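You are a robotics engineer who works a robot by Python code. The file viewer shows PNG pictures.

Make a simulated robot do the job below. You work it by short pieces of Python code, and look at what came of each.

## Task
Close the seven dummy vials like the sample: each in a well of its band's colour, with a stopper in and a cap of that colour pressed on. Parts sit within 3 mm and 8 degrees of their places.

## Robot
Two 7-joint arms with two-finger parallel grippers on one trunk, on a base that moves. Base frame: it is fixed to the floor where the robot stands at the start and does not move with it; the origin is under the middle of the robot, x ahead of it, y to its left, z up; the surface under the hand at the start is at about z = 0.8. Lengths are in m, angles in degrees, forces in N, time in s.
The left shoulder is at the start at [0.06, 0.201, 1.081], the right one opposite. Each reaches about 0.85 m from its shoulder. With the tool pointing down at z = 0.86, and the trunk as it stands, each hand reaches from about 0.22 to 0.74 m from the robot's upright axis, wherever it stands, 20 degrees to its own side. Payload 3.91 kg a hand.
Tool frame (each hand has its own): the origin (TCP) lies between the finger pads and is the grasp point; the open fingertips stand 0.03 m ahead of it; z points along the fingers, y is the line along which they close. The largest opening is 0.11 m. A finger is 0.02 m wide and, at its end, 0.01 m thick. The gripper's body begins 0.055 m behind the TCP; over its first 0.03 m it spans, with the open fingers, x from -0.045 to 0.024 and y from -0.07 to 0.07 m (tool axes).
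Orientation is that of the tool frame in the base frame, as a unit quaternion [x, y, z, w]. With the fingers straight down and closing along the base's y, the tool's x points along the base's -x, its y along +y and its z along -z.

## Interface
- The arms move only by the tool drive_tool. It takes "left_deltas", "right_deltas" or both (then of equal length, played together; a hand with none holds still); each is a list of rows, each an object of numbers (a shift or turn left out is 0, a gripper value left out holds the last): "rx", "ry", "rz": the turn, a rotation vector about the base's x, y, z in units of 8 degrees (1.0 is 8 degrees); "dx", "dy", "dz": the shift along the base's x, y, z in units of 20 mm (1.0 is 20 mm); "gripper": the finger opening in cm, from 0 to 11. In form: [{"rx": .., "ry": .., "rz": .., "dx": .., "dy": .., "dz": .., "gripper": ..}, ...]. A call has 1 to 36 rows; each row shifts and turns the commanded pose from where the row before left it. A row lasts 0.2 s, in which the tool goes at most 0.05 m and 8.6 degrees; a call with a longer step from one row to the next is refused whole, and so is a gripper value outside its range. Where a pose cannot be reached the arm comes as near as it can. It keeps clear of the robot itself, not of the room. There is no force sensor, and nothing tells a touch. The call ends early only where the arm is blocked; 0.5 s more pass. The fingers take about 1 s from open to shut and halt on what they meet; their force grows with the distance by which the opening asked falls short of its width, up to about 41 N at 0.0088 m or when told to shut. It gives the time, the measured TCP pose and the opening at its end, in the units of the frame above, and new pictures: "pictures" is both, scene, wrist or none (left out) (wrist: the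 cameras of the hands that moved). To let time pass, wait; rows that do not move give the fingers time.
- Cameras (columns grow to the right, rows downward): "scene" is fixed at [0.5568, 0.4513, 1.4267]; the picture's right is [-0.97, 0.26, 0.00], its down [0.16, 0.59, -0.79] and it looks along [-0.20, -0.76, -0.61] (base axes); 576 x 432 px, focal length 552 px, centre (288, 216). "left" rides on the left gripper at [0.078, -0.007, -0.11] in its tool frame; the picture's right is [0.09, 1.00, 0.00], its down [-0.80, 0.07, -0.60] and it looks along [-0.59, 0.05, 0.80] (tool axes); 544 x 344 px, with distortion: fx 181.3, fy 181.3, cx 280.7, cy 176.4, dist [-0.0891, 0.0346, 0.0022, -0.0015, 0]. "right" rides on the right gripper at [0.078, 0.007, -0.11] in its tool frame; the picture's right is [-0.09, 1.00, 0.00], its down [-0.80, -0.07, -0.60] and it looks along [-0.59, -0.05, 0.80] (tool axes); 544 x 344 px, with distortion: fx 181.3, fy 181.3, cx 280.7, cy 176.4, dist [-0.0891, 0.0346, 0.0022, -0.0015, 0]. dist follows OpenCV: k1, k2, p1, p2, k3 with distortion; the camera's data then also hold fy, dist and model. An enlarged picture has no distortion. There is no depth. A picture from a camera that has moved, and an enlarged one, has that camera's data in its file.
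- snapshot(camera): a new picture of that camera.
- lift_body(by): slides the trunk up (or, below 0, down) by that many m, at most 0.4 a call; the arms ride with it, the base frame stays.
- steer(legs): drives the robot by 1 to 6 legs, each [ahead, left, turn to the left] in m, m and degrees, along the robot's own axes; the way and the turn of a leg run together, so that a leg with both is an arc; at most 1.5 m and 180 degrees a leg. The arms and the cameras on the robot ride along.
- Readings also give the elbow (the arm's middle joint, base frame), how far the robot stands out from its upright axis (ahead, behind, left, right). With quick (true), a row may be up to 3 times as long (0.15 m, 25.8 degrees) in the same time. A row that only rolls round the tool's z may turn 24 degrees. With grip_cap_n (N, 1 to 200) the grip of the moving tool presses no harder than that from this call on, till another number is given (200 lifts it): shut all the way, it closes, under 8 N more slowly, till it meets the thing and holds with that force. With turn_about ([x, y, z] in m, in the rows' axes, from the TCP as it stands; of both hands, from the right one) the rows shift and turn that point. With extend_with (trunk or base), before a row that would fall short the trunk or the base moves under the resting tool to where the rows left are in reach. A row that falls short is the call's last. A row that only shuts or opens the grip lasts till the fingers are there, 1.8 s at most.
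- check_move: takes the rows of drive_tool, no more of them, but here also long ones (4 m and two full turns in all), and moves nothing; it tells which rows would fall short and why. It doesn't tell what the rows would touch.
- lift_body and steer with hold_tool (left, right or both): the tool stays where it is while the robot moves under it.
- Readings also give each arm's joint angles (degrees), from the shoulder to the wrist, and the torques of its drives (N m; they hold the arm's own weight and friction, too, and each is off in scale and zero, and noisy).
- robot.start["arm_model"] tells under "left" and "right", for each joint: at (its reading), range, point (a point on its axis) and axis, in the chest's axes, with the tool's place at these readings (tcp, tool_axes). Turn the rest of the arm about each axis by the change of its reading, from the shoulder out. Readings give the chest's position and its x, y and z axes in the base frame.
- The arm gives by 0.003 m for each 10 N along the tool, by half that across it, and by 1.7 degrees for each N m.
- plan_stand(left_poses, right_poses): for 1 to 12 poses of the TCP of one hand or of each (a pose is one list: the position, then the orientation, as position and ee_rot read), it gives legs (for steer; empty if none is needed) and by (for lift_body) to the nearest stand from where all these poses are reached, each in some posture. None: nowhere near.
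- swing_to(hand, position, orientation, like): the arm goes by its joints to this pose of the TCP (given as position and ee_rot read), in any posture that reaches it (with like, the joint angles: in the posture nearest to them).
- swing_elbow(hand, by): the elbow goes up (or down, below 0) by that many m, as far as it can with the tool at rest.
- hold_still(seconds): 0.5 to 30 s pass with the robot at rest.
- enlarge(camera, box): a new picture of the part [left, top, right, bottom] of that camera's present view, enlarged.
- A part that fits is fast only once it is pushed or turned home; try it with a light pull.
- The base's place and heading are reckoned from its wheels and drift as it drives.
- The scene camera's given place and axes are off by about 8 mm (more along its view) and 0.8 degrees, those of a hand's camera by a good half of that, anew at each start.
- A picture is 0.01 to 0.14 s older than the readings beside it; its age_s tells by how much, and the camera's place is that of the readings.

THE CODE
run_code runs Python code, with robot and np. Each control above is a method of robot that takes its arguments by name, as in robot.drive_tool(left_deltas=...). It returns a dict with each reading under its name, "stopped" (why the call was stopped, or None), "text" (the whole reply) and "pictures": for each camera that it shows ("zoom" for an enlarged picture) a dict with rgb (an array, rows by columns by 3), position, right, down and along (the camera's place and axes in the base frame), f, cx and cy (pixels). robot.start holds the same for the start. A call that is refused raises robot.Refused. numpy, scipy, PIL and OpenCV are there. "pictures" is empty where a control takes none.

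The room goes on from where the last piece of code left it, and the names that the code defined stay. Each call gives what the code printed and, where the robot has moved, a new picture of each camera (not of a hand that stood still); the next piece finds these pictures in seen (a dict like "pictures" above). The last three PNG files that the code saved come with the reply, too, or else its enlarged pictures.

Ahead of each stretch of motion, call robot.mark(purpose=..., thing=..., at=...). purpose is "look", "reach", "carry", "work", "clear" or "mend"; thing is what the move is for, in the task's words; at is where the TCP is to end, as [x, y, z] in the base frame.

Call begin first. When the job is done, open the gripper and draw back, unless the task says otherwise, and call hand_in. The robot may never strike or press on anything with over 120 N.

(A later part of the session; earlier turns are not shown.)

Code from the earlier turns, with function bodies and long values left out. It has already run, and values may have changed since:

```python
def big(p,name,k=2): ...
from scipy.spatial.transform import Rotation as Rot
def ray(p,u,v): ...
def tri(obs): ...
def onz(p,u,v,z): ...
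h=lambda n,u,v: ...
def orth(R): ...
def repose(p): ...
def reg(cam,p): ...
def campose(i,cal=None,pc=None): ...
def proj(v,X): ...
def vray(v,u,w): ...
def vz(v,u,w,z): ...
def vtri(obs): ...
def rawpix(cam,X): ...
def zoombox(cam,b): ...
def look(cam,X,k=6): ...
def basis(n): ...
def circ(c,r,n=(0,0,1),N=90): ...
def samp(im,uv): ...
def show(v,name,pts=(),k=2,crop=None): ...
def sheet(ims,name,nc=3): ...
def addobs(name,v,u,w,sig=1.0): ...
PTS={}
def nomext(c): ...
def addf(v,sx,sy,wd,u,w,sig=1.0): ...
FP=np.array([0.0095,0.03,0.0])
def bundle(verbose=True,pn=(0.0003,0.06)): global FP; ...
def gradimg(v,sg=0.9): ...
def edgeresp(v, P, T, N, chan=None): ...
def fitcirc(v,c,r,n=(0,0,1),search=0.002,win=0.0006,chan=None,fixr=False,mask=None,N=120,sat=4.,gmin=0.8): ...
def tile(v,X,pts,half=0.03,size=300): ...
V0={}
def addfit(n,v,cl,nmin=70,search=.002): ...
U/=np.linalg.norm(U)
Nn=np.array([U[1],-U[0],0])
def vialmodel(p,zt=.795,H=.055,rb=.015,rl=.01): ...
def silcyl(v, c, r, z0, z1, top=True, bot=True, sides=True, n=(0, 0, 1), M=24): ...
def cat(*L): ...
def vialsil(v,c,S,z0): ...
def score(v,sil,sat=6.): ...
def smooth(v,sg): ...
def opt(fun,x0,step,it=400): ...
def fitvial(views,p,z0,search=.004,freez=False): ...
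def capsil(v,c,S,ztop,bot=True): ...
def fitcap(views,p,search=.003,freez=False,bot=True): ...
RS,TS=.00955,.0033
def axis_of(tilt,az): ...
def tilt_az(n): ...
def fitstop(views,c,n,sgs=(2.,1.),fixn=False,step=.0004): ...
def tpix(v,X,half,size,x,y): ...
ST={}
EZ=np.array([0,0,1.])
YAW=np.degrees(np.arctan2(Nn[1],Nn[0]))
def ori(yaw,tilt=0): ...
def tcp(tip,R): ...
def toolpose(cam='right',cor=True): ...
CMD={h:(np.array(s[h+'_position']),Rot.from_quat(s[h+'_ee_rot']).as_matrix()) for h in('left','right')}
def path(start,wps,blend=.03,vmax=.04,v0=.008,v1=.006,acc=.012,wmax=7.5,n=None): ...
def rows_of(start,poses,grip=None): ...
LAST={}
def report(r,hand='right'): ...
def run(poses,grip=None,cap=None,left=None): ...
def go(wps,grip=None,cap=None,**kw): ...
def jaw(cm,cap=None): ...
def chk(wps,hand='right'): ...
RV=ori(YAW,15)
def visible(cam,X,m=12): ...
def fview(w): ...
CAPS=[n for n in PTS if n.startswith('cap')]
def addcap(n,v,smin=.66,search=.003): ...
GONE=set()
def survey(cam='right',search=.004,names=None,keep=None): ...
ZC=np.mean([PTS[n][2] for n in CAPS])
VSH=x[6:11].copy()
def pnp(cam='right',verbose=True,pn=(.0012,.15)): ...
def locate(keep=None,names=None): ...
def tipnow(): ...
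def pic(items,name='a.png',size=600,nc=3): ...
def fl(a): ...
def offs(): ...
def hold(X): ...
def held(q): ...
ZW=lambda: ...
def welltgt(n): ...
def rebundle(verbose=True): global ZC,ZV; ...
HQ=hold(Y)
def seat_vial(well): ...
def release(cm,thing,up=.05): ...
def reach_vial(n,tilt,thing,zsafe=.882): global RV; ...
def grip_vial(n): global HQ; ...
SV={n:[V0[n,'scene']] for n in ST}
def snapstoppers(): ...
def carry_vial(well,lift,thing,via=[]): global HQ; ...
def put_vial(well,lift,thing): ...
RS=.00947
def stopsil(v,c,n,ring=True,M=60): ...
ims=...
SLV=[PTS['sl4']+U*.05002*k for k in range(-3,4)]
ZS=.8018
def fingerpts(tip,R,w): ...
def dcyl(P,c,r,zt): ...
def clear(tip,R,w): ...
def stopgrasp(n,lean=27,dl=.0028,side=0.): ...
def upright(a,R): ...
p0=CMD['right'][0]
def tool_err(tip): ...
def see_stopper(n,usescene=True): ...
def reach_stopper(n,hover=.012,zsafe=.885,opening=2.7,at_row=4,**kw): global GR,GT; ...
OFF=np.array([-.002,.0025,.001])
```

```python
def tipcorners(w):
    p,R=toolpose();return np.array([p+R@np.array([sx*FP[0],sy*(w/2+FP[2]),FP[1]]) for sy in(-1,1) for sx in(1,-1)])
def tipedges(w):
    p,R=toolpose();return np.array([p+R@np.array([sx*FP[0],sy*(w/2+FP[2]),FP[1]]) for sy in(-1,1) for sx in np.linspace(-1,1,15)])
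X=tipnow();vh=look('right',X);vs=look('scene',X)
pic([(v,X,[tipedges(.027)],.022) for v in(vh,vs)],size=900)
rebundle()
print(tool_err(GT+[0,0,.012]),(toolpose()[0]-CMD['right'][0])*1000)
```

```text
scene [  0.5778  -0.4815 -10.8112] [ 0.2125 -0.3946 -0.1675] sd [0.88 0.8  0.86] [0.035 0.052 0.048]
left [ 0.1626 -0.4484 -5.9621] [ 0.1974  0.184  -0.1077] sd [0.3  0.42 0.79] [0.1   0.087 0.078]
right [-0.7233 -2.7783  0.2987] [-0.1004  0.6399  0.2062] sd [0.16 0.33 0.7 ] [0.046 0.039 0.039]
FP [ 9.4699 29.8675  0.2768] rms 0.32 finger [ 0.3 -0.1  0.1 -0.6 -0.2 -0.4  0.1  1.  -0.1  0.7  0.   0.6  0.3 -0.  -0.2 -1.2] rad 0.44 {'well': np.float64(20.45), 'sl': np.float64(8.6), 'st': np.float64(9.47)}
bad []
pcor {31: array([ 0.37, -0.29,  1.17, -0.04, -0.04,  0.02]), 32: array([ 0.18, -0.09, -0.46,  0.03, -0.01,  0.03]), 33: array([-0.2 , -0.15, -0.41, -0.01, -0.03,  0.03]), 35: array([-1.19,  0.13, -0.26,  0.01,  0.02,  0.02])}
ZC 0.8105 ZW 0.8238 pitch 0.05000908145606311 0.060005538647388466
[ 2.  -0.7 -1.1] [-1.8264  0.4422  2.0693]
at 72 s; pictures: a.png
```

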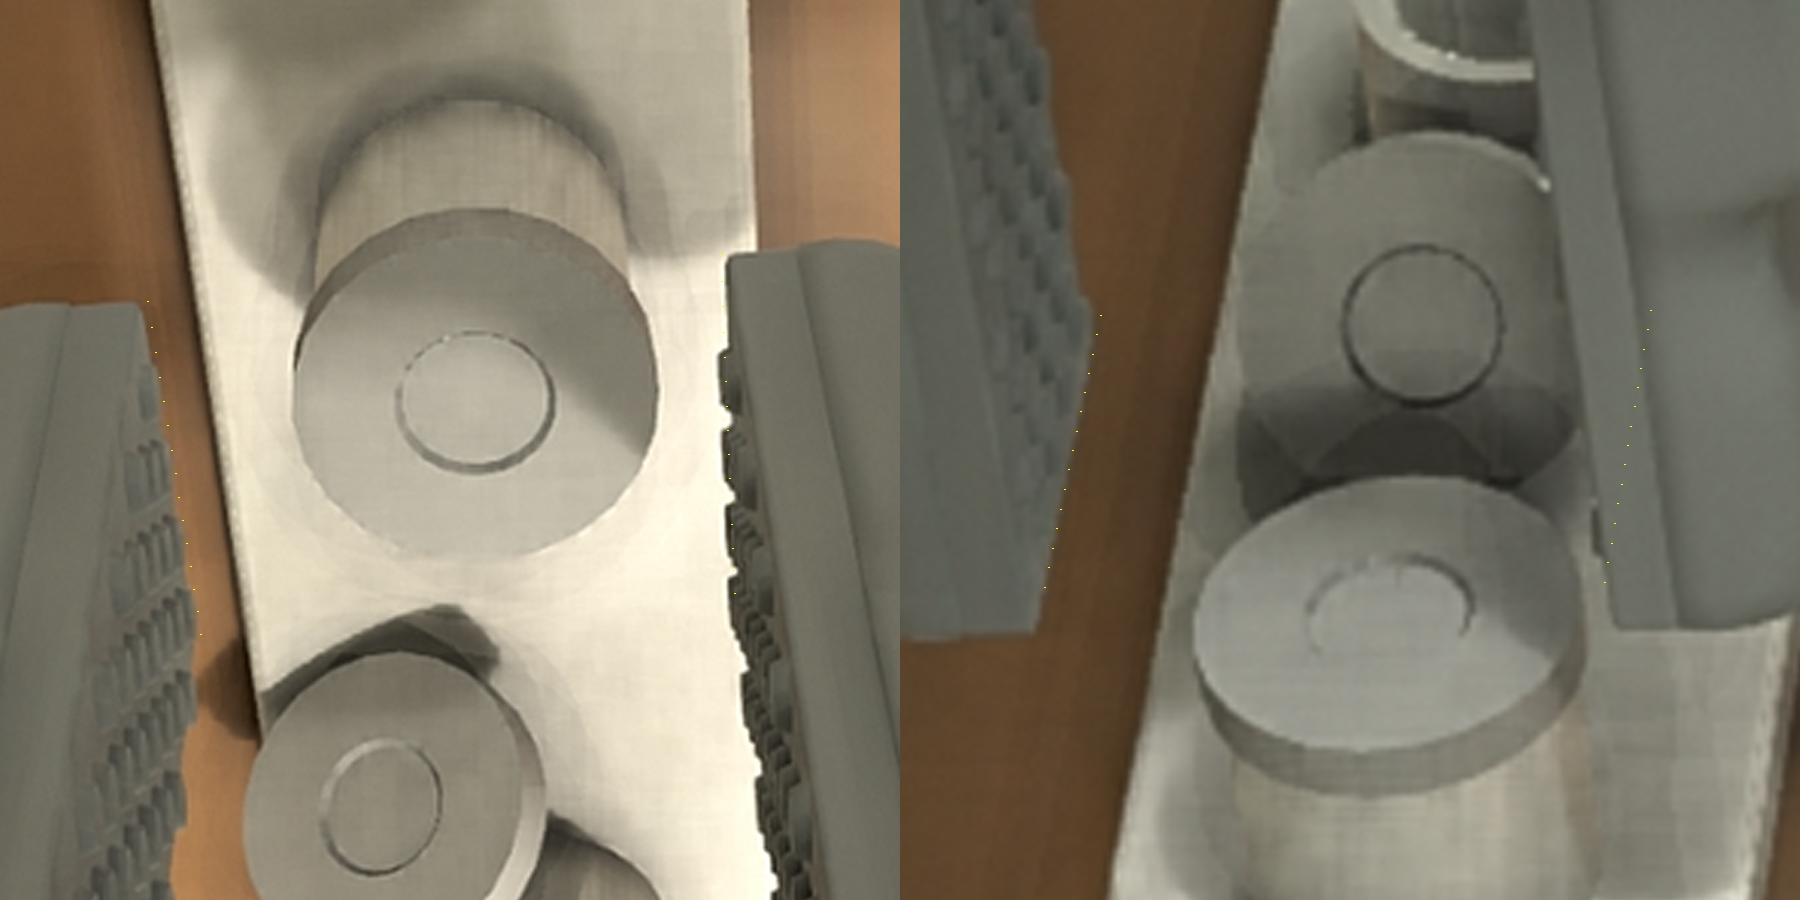

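```python
X=tipnow()
pic([(v,X,[tipedges(.027)],.022) for v in(vh,vs)],size=900)
for n in('st2','st3','st6'):ST[n]=(PTS[n].copy(),EZ.copy())
for n in('LA','LB','LC','LD'):
    c,a=ST[n];v_=SV[n]+([V0[n,'right']] if n=='LA' else [])+[V0[n,'left']]
    c1,a1,sc=fitstop(v_,c+[0,0,.0005],a,sgs=(1.5,1.),step=.0002,fixn=(n=='LB'));ST[n]=(c1,a1);print(n,c1,np.round(tilt_az(a1),1),round(sc,2))
ZS=ST['LB'][0][2]-.0112
GT,GR=stopgrasp('st6');print(tool_err(GT+[0,0,.012]),ZS,PTS['stripc1'],PTS['stripc2'])
```

```text
LA [ 0.5008 -0.398   0.8127] [54.5 68.5] 0.67
LB [ 0.5364 -0.2415  0.8133] [0. 0.] 0.71
LC [ 0.5498 -0.2044  0.8126] [54.9 75.2] 0.74
LD [ 0.5693 -0.1469  0.8125] [ 54.6 -74.7] 0.8
[ 2.  -1.2 -0.5] 0.8021379432323317 [ 0.4744 -0.4338  0.8018] [ 0.5854 -0.1112  0.8023]
at 72 s; pictures: a.png
```

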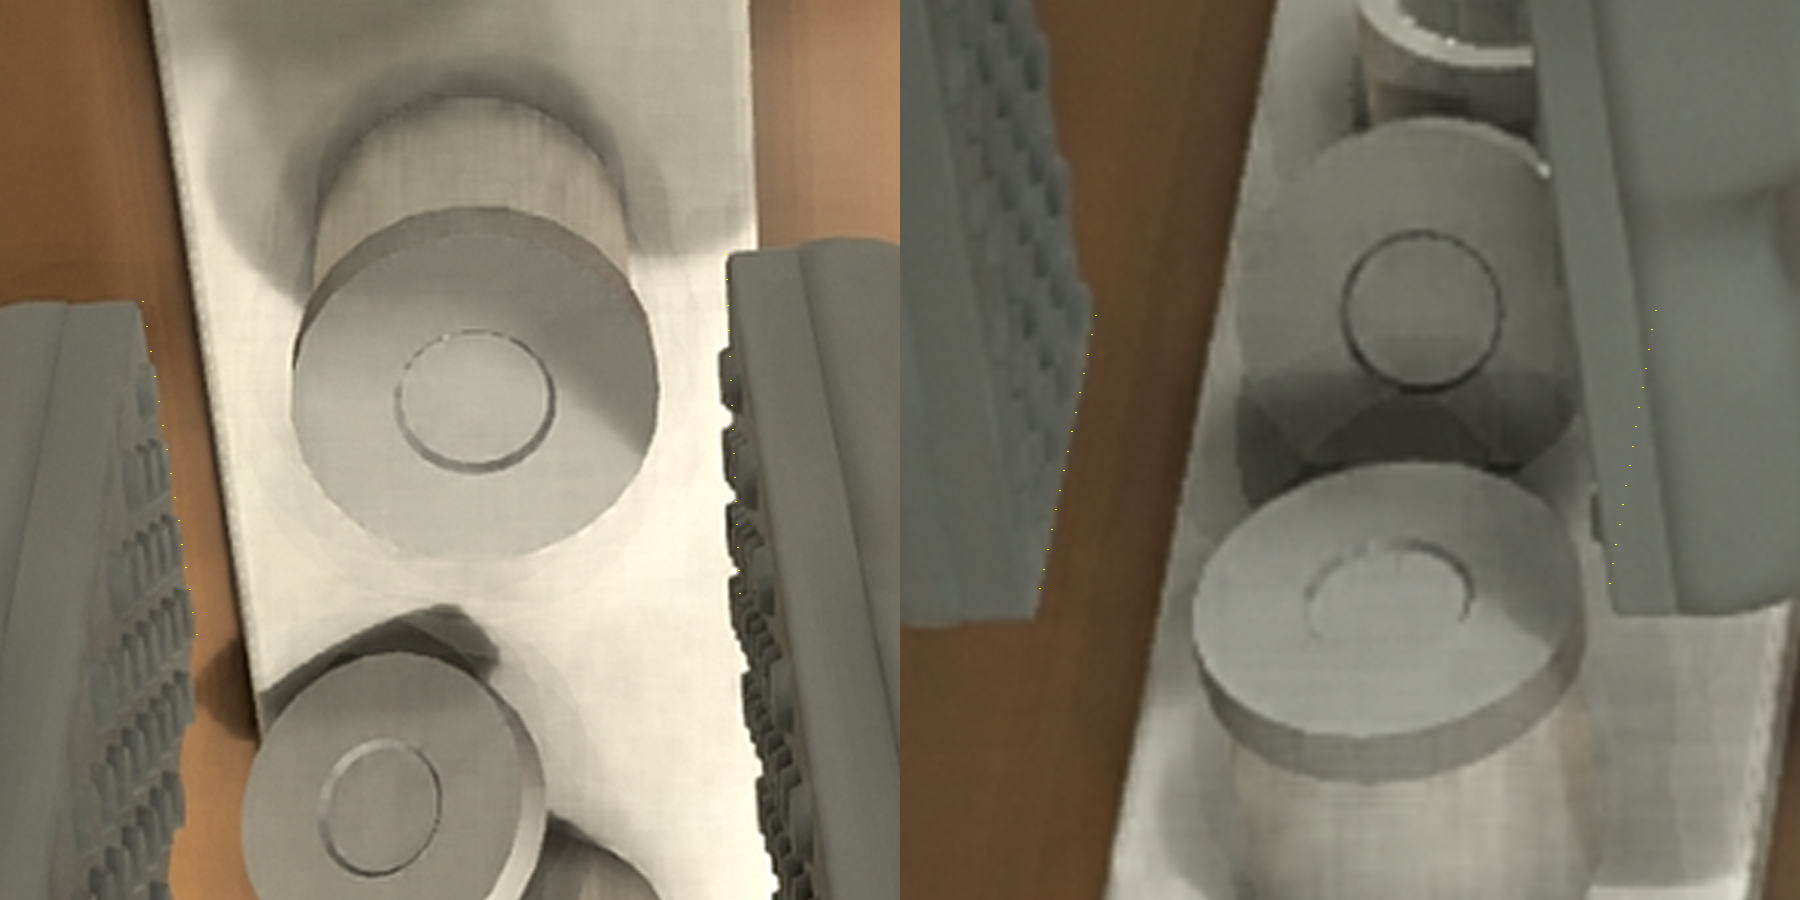

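```python
WELLS=['wellR1','wellG1','wellB2','wellR3','wellB1','wellR2','wellG2']
Z0=ZW()-.0191
def vialsil2(v,c,z0,lip=True):
    rb,hb0,hb1,rl,H=VSH
    L=[silcyl(v,c,rb,z0+.024,z0+.036,top=False,bot=False,sides=10),silcyl(v,c,rb,z0+hb0,0,top=False,sides=False),silcyl(v,c,rb,z0+hb1,0,top=False,sides=False)]
    if lip:L.append(silcyl(v,c,rl,z0+H-.003,z0+H-.0005,bot=False,sides=3,M=40))
    return cat(*L)
def fitinwell(views,p,z0=None,freez=False,lip=True):
    z0=z0 or Z0;p=np.array(p[:2],float);vv=[smooth(v,1.5) for v in views]
    g=np.arange(-.0012,.00121,.0004);best=max(((sum(score(v,vialsil2(v,p+[a,b],z0,lip)) for v in vv),a,b) for a in g for b in g));p=p+best[1:]
    x=np.r_[p,z0] if freez else p
    for w in(vv,views): x,sc=opt(lambda x:np.mean([score(v,vialsil2(v,x,x[2] if freez else z0,lip)) for v in w]),x,.0002)
    return np.r_[x[:2],(x[2] if freez else z0)],sc
VW={};ims=[]
for n in WELLS:
    v=look('scene',PTS[n]+[0,0,.02]);p,sc=fitinwell([v],PTS[n]);VW[n]=p
    msg=''
    if visible('right',PTS[n]+[0,0,.02]):
        vh_=look('right',PTS[n]+[0,0,.018],k=3);p2,sc2=fitinwell([v,vh_],PTS[n],freez=True);msg=(((p2-np.r_[PTS[n][:2],Z0])*1000).round(2),round(sc2,2))
    print(n,((p-PTS[n])[:2]*1000).round(2),round(sc,2),msg)
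    ims.append(tile(v,p+[0,0,.04],[vialsil2(v,p,Z0)[0]],half=.024,size=450))
sheet(ims,'b.png',nc=4)
```

```text
wellR1 [0.01 0.67] 0.8 
wellG1 [-0.26 -0.47] 0.7 
wellB2 [-0.32  0.21] 0.79 (array([-0.19,  0.26,  0.08]), np.float64(0.8))
wellR3 [0.3  0.92] 0.82 (array([ 0.31,  0.9 , -0.02]), np.float64(0.78))
wellB1 [-0.36 -0.62] 0.81 
wellR2 [ 0.42 -0.76] 0.79 
wellG2 [0.83 0.2 ] 0.72 (array([ 0.98,  0.27, -0.02]), np.float64(0.66))
at 72 s; pictures: b.png
```

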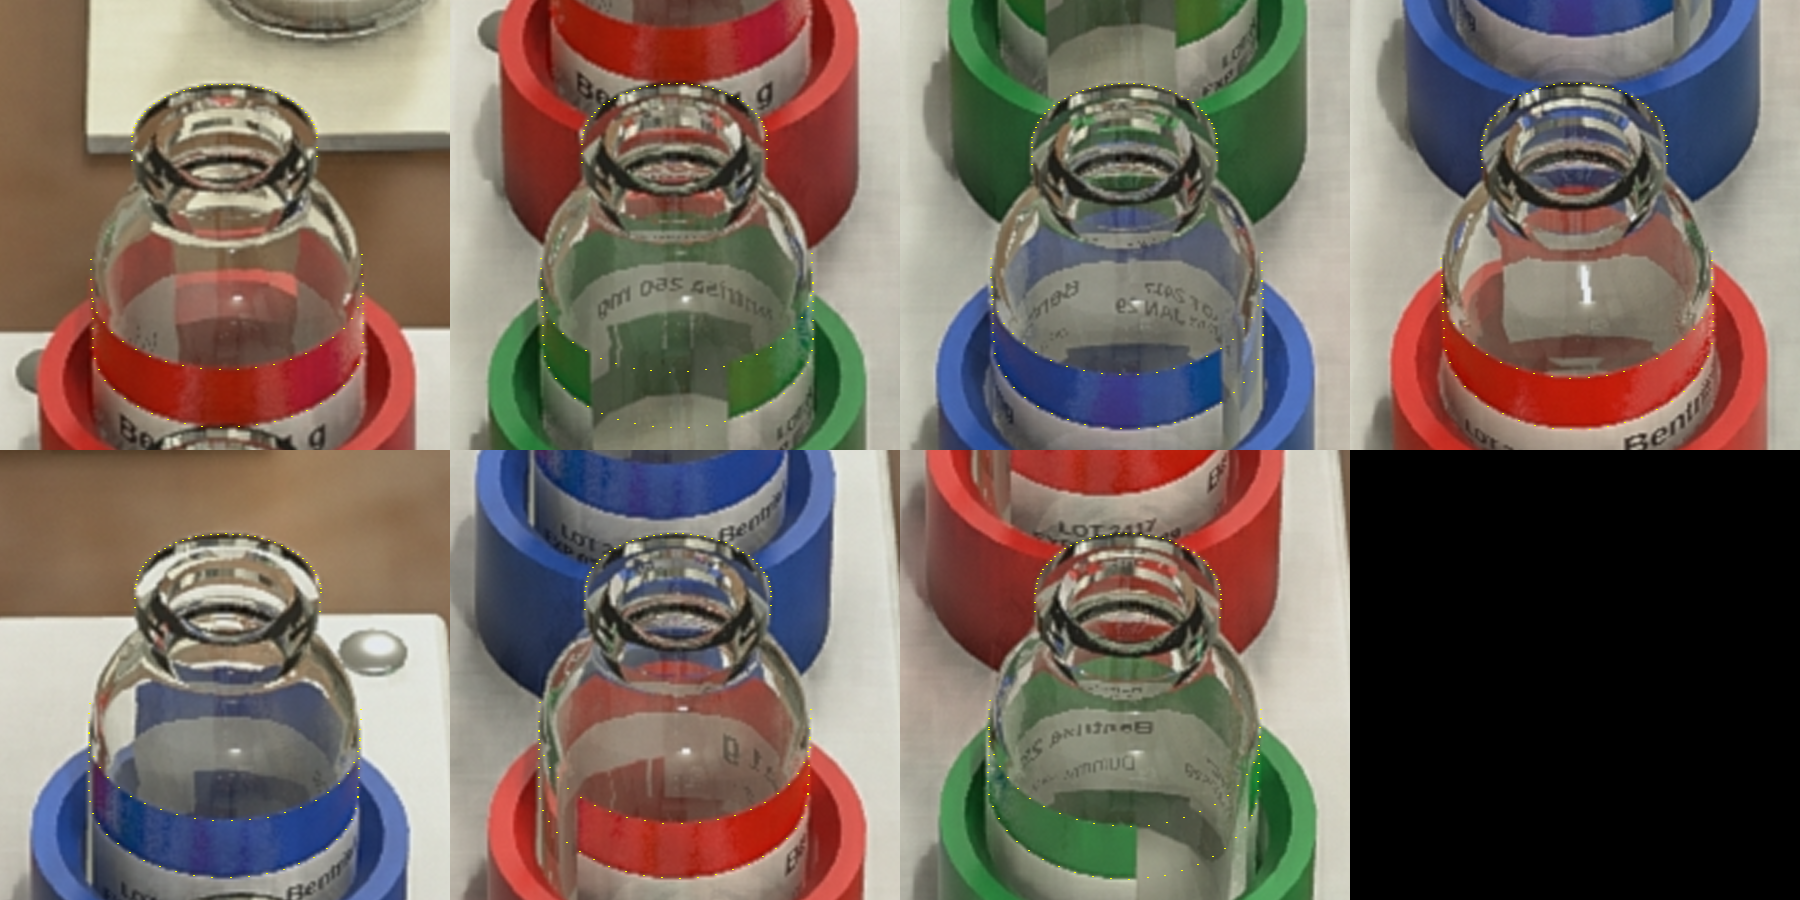

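```python
def shift(d,first=None,vmax=.006,**kw):
    # small move by d; the sideways part is done early
    p0,R=CMD['right'];d=np.asarray(d,float)
    if first is None or abs(d[2])<.004:wps=[(p0+d,R)]
    else:wps=[(p0+np.r_[d[:2],d[2]*first],R),(p0+d,R)]
    return go(wps,blend=.002,vmax=vmax,v0=.004,v1=.003,**kw)
def down_to_stopper(n):
    shift(GT-tipnow(),first=.4);locate();e=tool_err(GT);print('   tip-target (tool xyz)',e,clear(tipnow(),toolpose()[1],.018))
    vh,vs=see_stopper(n);c,a=ST[n]
    pic([(v,c,[stopsil(v,c,a)[0],tipedges(LAST['right_width'])],.025) for v in(vh,vs)],size=500);return e
e=down_to_stopper('st6')
```

```text
t 73.1 stop None tcp [ 0.5523 -0.1744  0.8453] err mm [-3.3  1.4  0.7] read [-2.2  1.8  1.7] deg [-0.14  0.04 -0.14] w 0.0266
   q [6.0, 56.2, 12.7, 81.4, -40.8, 51.4, -46.7] tq [-7.06, -17.69, 3.01, -4.07, -0.04, -0.01, 0.01] chest [0.0016, 0.0008, 1.0796] [-0.0036, -0.0027, 0.1]
   seen 8 rms 0.25 true-cmd [-2.5  1.4  0.8] [-0.03  0.03 -0.11] true-cam [ 0.8 -0.   0.1] true-read [-0.3 -0.4 -0.9]
   tip-target (tool xyz) [-0.8  0.9  1.3] {'sleeve': np.float64(-1.1), 'strip': np.float64(13.2), 'cap': np.float64(34.2)}
   stopper seen-known [ 0.01 -0.05  0.09] 0.77 [np.float64(0.78), np.float64(0.77)]
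at 73 s; pictures: scene, right, a.png
```

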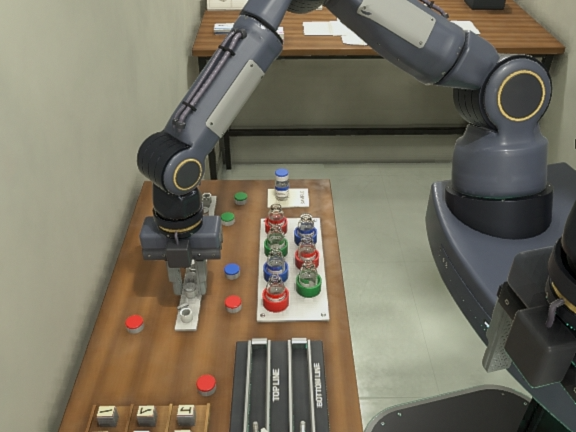

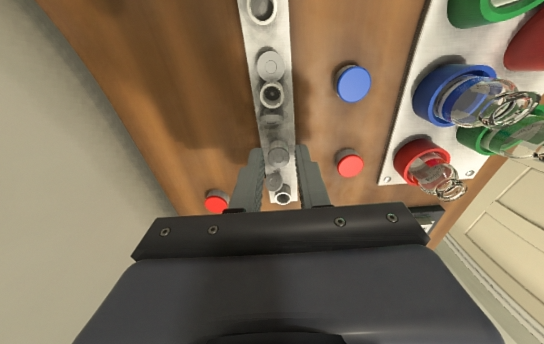

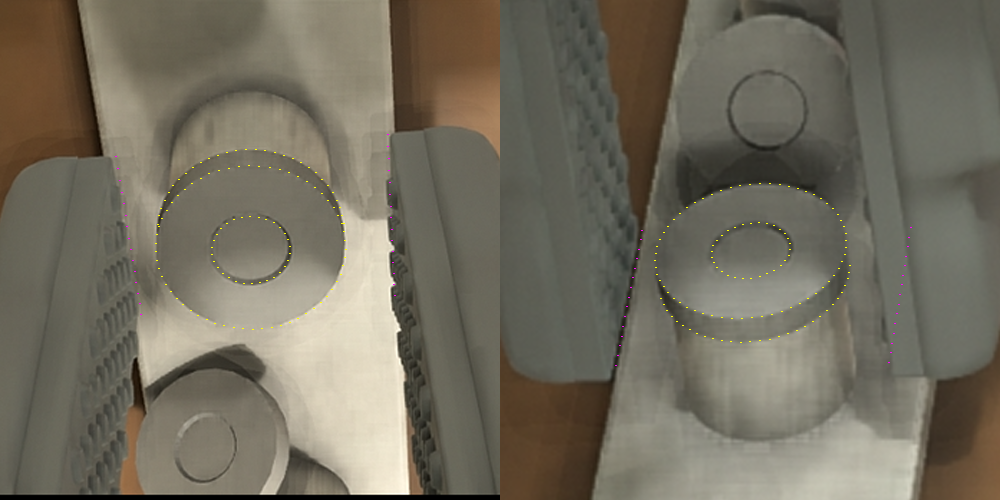

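```python
def see_held_stopper(c,a,fixn=False,scene=True):
    vh=look('right',c);vs=look('scene',c)
    c1,a1,sc=fitstop([vh]+([vs] if scene else []),c,a,fixn=fixn,step=.0003)
    print('   stopper moved',((c1-c)*1000).round(2),'tilt,az',np.round(tilt_az(a1),1),round(sc,2),[round(score(v,stopsil(v,c1,a1),3.),2) for v in(vh,vs)])
    return c1,a1,vh,vs
def grip_stopper(n,trim=0.,cap=12,scene=True):
    global HQ,HA
    p0,R=CMD['right'];ps=[(p0+trim,R)]*3 if np.any(trim) else [(p0,R)]
    run(ps,{len(ps)-1:0},cap);GONE.add(n);locate();print('   tip-target (tool xyz)',tool_err(GT))
    c,a,vh,vs=see_held_stopper(*ST[n],scene=scene);HQ=hold(c);HA=toolpose()[1].T@a;print('   in tool',HQ*1000,HA)
    pic([(v,c,[stopsil(v,c,a)[0],tipedges(LAST['right_width'])],.025) for v in(vh,vs)],size=500)
d=GT-tipnow();R=toolpose()[1];d-=R[:,0]*(d@R[:,0])
grip_stopper('st6',d)
```

```text
t 74.7 stop None tcp [ 0.5545 -0.1746  0.8463] err mm [-2.   1.3  0.4] read [-1.6  0.1  1.2] deg [-0.05  0.23 -0.05] w 0.018
   q [6.2, 56.3, 12.9, 80.8, -40.5, 52.0, -47.2] tq [-6.11, -17.56, 3.11, -5.4, -0.22, -0.07, -0.08] chest [0.0014, 0.0008, 1.0796] [-0.0036, -0.0027, 0.1]
   seen 7 rms 0.23 true-cmd [-2.2  0.4  0.8] [-0.01  0.27 -0.03] true-cam [-0.3 -1.   0.4] true-read [-0.6  0.3 -0.4]
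   tip-target (tool xyz) [ 0.2 -0.3 -0. ]
   stopper moved [ 0.48 -0.06  0.81] tilt,az [   0.9 -138.1] 0.7 [np.float64(0.76), np.float64(0.66)]
   in tool [-0.2121 -0.1521 24.7408] [ 0.0139  0.0131 -0.9998]
at 75 s; pictures: scene, right, a.png
```

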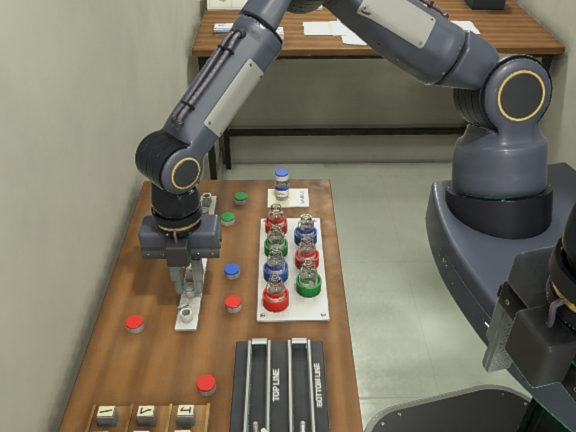

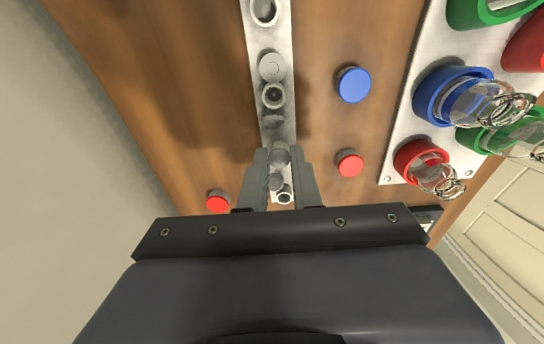

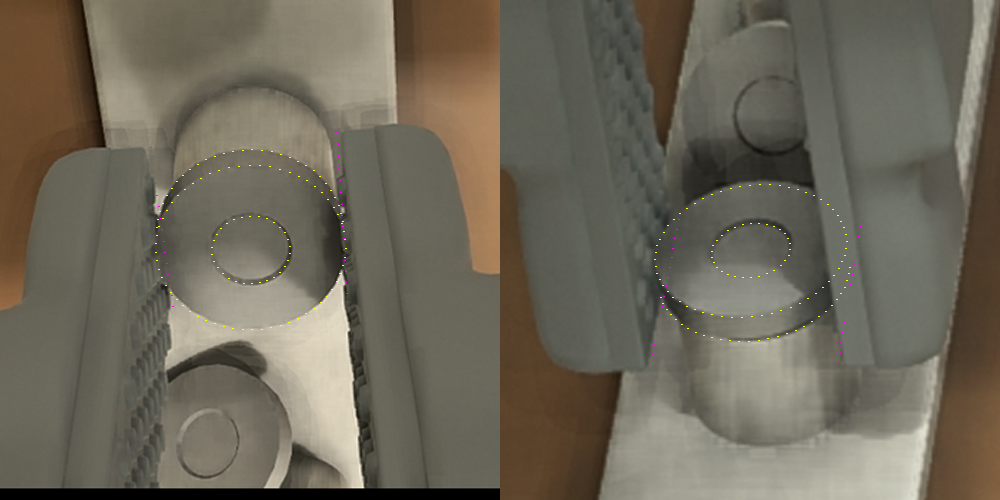

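```python
ZL=Z0+VSH[4]
def check_over(well,scene=True):
    global HQ,HA
    locate();R=toolpose()[1];c,a,vh,vs=see_held_stopper(held(HQ),R@HA,scene=scene);HQ=hold(c);HA=R.T@a
    tipc=c-a*.0113;print('   plug tip - mouth',((tipc-np.r_[VW[well][:2],ZL])*1000).round(2),'in tool',HQ*1000)
    vh=look('right',c-[0,0,.012],k=4.5)
    pic([(v,c-[0,0,.012],[stopsil(v,c,a)[0],vialsil2(v,VW[well],Z0)[0]],.03) for v in(vh,vs)],size=700)
    return tipc-np.r_[VW[well][:2],ZL]
def carry_stopper(well,R2=None,zc=.889,gap=.003,scene=True):
    p0,R1=CMD['right'];R2=R1 if R2 is None else R2
    tg=np.r_[VW[well][:2],ZL+.0113+gap];end=tg-R2@HQ-OFF
    robot.mark(purpose='carry',thing='stopper into a vial',at=fl(end-[0,0,gap+.006]))
    dz=zc-held(HQ)[2]
    a=path(CMD['right'],[(p0+[0,0,dz],R1),(end+[0,0,zc-tg[2]],R2),(end,R2)],blend=.018,v0=.004,acc=.009,v1=.004)
    run(a+[a[-1]]*2)
    return check_over(well,scene)
OFF=np.array([-.0022,.0018,.001])
e=carry_stopper('wellR3')
```

```text
t 77.4 stop None tcp [ 0.4285 -0.124   0.8964] err mm [-2.2  1.2  1.6] read [-1.9  0.4  1.3] deg [-0.03  0.22 -0.09] w 0.0178
   q [-1.5, 40.5, 13.6, 109.3, -42.8, 44.5, -29.2] tq [-5.29, -13.16, 2.85, -3.85, 0.07, 0.14, -0.05] chest [0.002, -0.0002, 1.0802] [-0.0036, -0.0027, 0.1]
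   seen 9 rms 0.3 true-cmd [-1.8  0.3  0.8] [-0.08  0.2  -0.07] true-cam [ 0.4 -0.9 -0.8] true-read [ 0.1 -0.1 -0.4]
   stopper moved [ 0.03 -0.13  0.15] tilt,az [0.6 1.3] 0.74 [np.float64(0.78), np.float64(0.72)]
   plug tip - mouth [ 0.22 -1.66  2.98] in tool [-0.0912 -0.2159 24.587 ]
at 77 s; pictures: scene, right, a.png
```

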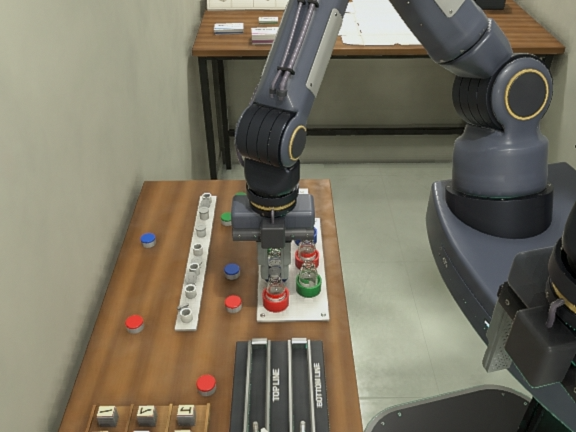

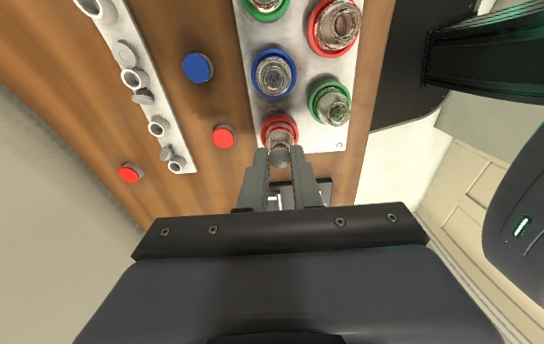

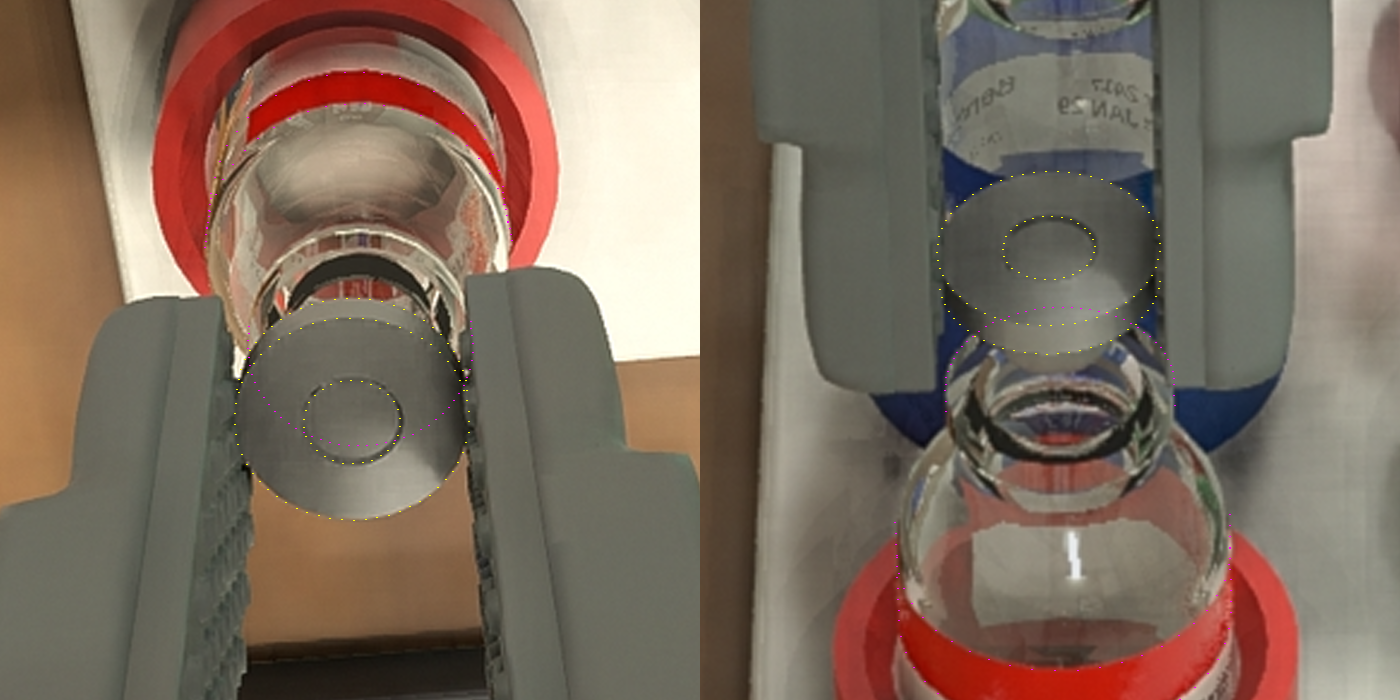

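```python
def pad_gap(well):
    # height of the pads' lowest point over the lip, where they overlap it
    p,R=toolpose();P=np.array([p+R@[x,sy*.0093,.030] for sy in(-1,1) for x in np.linspace(-.01,.01,41)]);c=held(HQ)
    m=np.linalg.norm(P[:,:2]-c[:2],axis=1)<.0100
    return P[m,2].min()-ZL
def insert_stopper(well,e,gain=.75,margin=.0008,scene=True):
    dz=-(pad_gap(well)-margin);dz=max(dz,-(e[2]+.0075));print('   down',round(dz*1000,1))
    p0,R=CMD['right'];lat=-np.r_[e[:2],0]*gain
    run([(p0+lat+[0,0,-.001],R)]+[(p0+lat+[0,0,-.001+(dz+.001)*t],R) for t in(.3,.6,.85,1.)])
    e=check_over(well,scene);print('   pad gap',round(pad_gap(well)*1000,1));return e
e=insert_stopper('wellR3',e)
```

```text
down -8.0
t 78.7 stop None tcp [ 0.4282 -0.1225  0.8866] err mm [-2.3  1.5 -0.1] read [-1.6  0.6  1.9] deg [-0.07  0.21 -0.14] w 0.0178
   q [-1.8, 41.6, 13.0, 109.3, -43.5, 43.5, -28.6] tq [-5.74, -13.56, 2.64, -3.48, 0.06, 0.1, -0.02] chest [0.002, -0.0002, 1.0802] [-0.0036, -0.0027, 0.1]
   seen 9 rms 0.34 true-cmd [-1.4  0.3  1.1] [-0.1   0.21 -0.09] true-cam [ 0.8 -1.2  1.2] true-read [ 0.1 -0.3 -0.8]
   stopper moved [-0.03 -0.06  0.11] tilt,az [0.8 1.2] 0.75 [np.float64(0.79), np.float64(0.74)]
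   plug tip - mouth [ 0.35 -0.51 -4.64] in tool [-0.0279 -0.1977 24.4805]
   pad gap 1.1
at 79 s; pictures: scene, right, a.png
```

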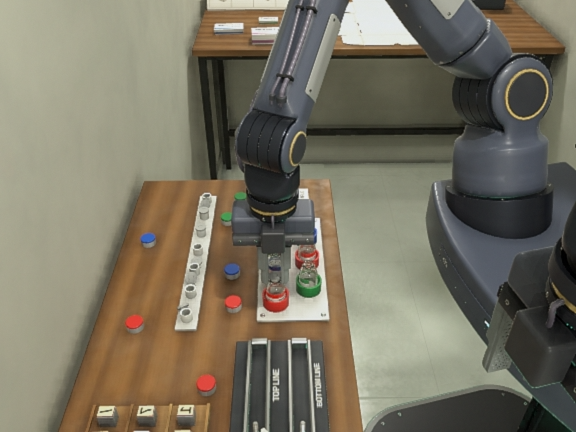

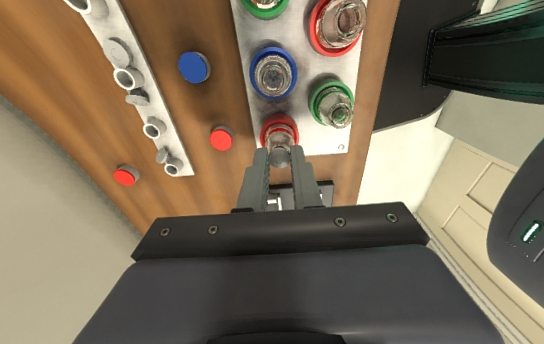

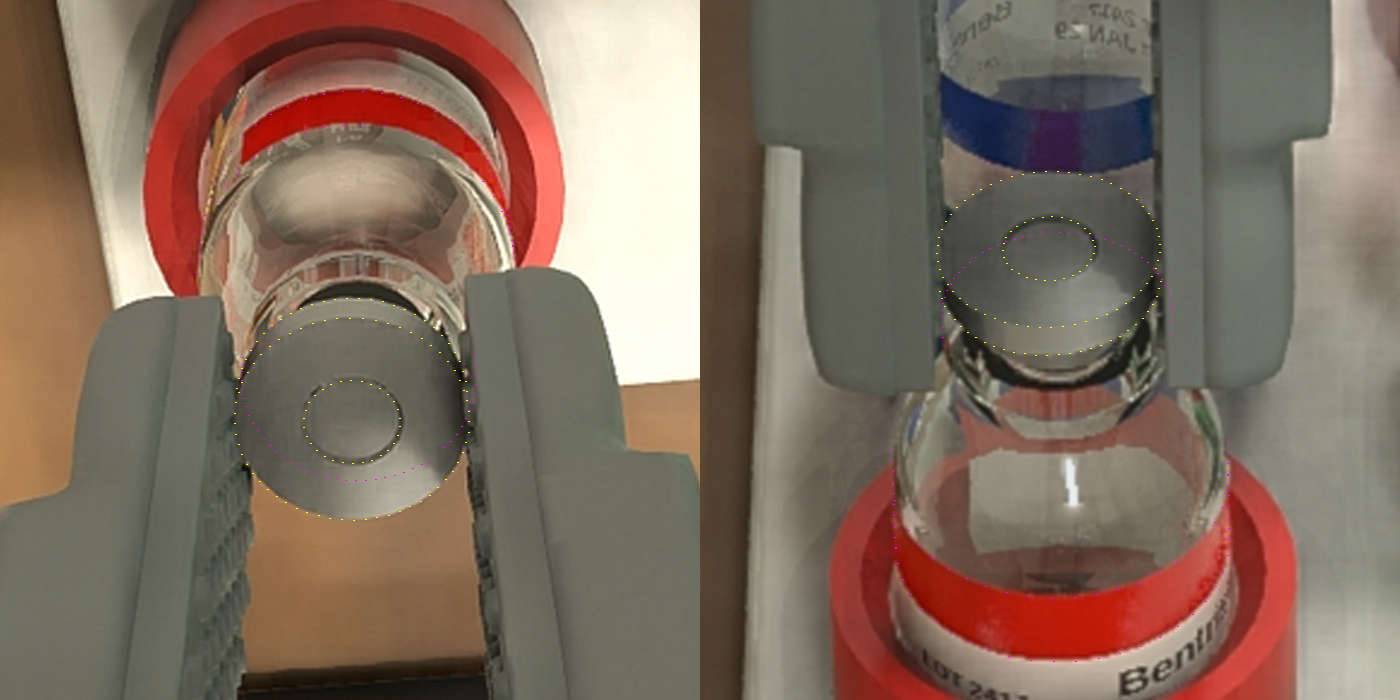

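```python
def check_seated(well,scene=True,hand=True):
    c0=np.r_[VW[well][:2],ZL+TS];vs_=[]
    if hand:vs_.append(look('right',c0))
    if scene:vs_.append(look('scene',c0))
    c,a,sc=max((fitstop(vs_,c0+[0,0,dz],EZ,step=.0003) for dz in(0,.0015,.003)),key=lambda q:q[2])
    print('   seated? top - expected',((c-c0)*1000).round(2),'tilt',np.round(tilt_az(a),1),round(sc,2))
    pic([(v,c0-[0,0,.005],[stopsil(v,c,a)[0]],.022) for v in vs_],size=600);return c-c0
release(2.7,'stopper',up=.03)
locate()
check_seated('wellR3')
```

```text
t 79.2 stop None tcp [ 0.4279 -0.123   0.887 ] err mm [-2.6  1.   0.3] read [-2.   0.1  2.3] deg [-0.09  0.28 -0.13] w 0.027
   q [-1.7, 41.5, 13.1, 109.3, -43.4, 43.6, -28.6] tq [-5.35, -13.57, 2.79, -3.74, 0.04, 0.1, -0.03] chest [0.002, -0.0002, 1.0802] [-0.0036, -0.0027, 0.1]
   seen 9 rms 0.36 true-cmd [-1.8 -0.2  1.5] [-0.1   0.28 -0.08] true-cam [ 0.8 -1.2  1.2] true-read [ 0.2 -0.2 -0.8]
   seated? top - expected [ 0.3   0.26 -0.3 ] tilt [ 0.2 65.9] 0.78
at 79 s; pictures: scene, right, a.png
```

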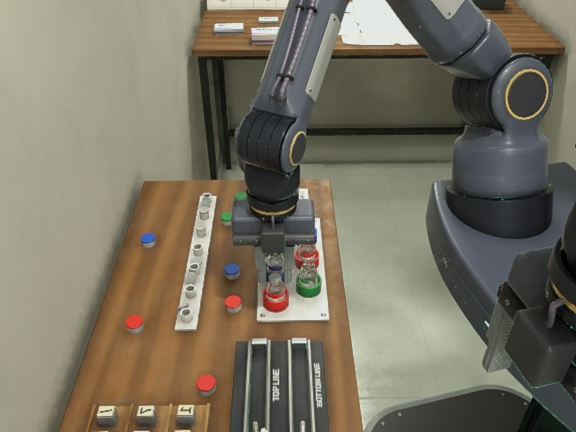

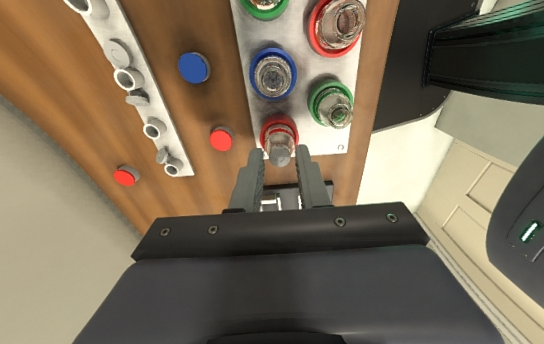

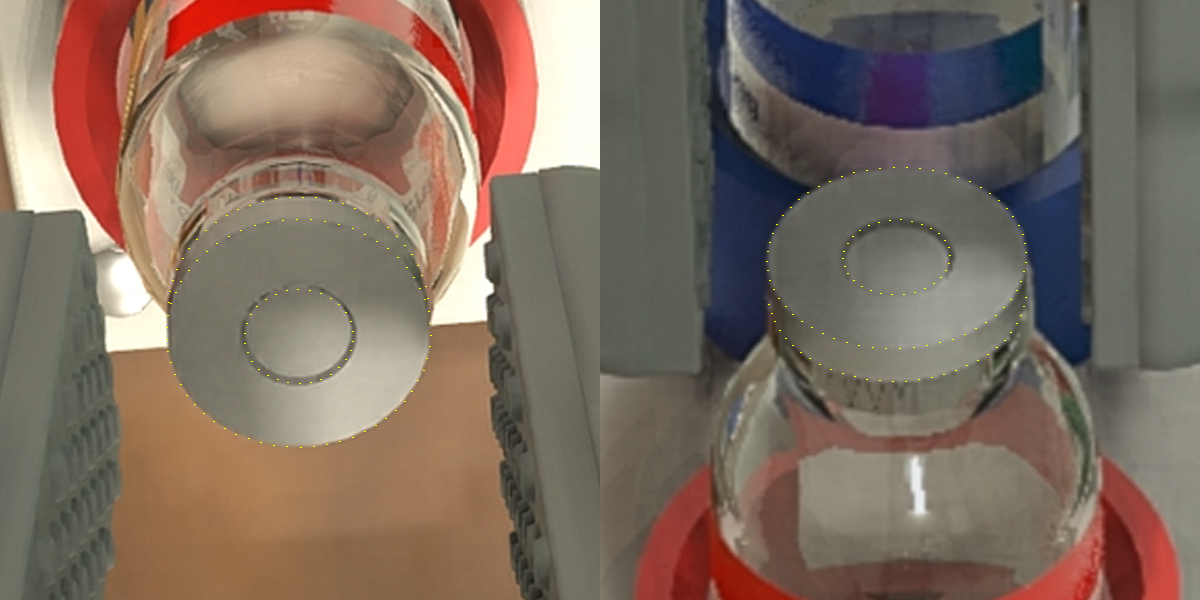

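```python
ZL-=.0003
OFF=np.array([-.002,.0009,.0009])
reach_stopper('st3',hover=0.,zsafe=.875)
```

```text
t 82.0 stop None tcp [ 0.5165 -0.3206  0.8469] err mm [-3.7  1.3  1.2] read [-2.9  0.   2.6] deg [-0.23 -0.07 -0.03] w 0.027
   q [22.7, 47.5, 11.8, 86.9, -39.5, 47.8, -63.8] tq [-5.86, -16.56, 2.74, -4.05, -0.03, -0.03, 0.0] chest [0.0022, -0.0007, 1.0802] [-0.0036, -0.0027, 0.1]
   seen 8 rms 0.4 true-cmd [-2.6  0.   1.4] [-0.16 -0.1  -0.02] true-cam [ 1.  -1.3  0.1] true-read [ 0.2  0.  -1.2]
   tip-target (tool xyz) [ 1.1  0.3 -0.5]
   stopper seen-known [-0.04 -0.01  0.2 ] 0.79 [np.float64(0.82), np.float64(0.75)]
at 82 s; pictures: scene, right, a.png
```

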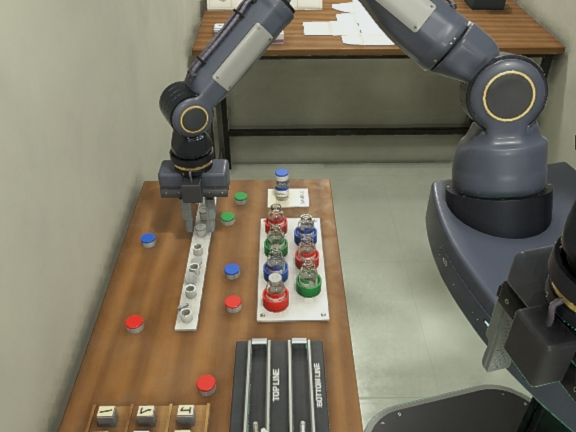

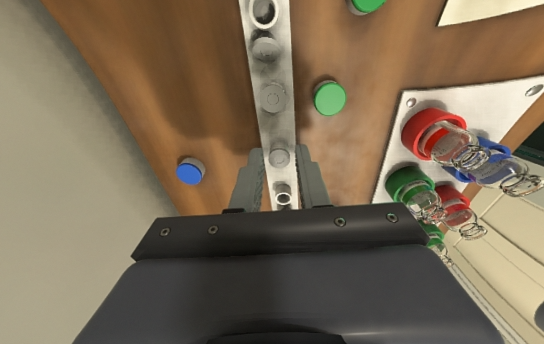

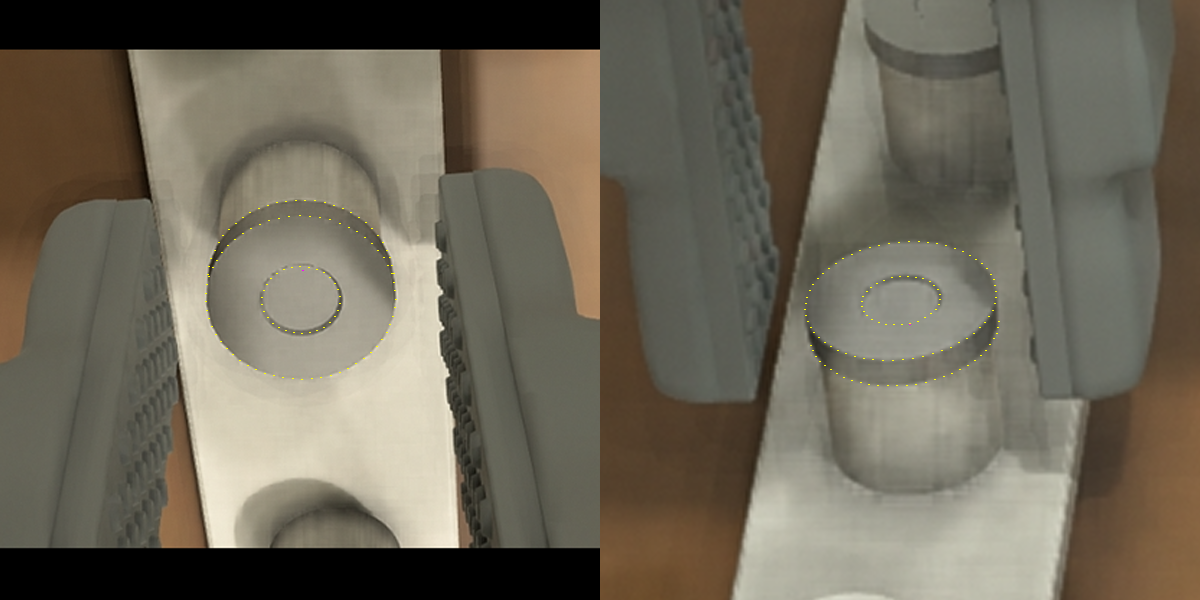

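```python
grip_stopper('st3')
assert .0165<LAST['right_width']<.0195 and HQ[2]<.0272
OFF=np.array([-.0019,.0003,.001])
e=carry_stopper('wellG1')
```

```text
t 83.4 stop None tcp [ 0.518  -0.3214  0.8473] err mm [-2.2  0.5  1.6] read [-1.9  0.7  3.4] deg [-0.08  0.16 -0.19] w 0.0177
   q [22.7, 47.5, 11.9, 86.7, -39.4, 48.1, -63.9] tq [-6.16, -17.15, 2.87, -4.14, -0.02, 0.07, -0.01] chest [0.0022, -0.0007, 1.0802] [-0.0036, -0.0027, 0.1]
   seen 7 rms 1.01 true-cmd [-2.2  0.2  2.1] [-0.14  0.11 -0.01] true-cam [ 0.  -0.3  0.5] true-read [-0.3 -0.5 -1.3]
   tip-target (tool xyz) [ 0.8  0.1 -1.2]
   stopper moved [0.05 0.18 1.12] tilt,az [  0.5 161.5] 0.73 [np.float64(0.78), np.float64(0.69)]
   in tool [-0.9478 -0.0684 25.6377] [ 0.0021  0.0106 -0.9999]
t 86.1 stop None tcp [ 0.3976 -0.2412  0.8957] err mm [-3.7  1.2  0.4] read [-2.7  1.   1.9] deg [-0.15  0.04 -0.09] w 0.018
   q [15.6, 30.0, 12.9, 116.8, -43.2, 40.8, -45.7] tq [-4.36, -12.48, 2.66, -3.71, 0.1, 0.16, -0.06] chest [0.0016, -0.0009, 1.0802] [-0.0036, -0.0027, 0.1]
   seen 10 rms 0.43 true-cmd [-2.4  0.3  1.5] [-0.12  0.08 -0.02] true-cam [ 1.2 -1.   1.1] true-read [ 0.3 -0.7 -0.4]
   stopper moved [ 0.17 -0.19  0.18] tilt,az [  0.5 140.1] 0.75 [np.float64(0.78), np.float64(0.73)]
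   plug tip - mouth [-0.3  -0.31  3.67] in tool [-0.8048 -0.2752 25.4576]
at 86 s; pictures: scene, right, a.png
```

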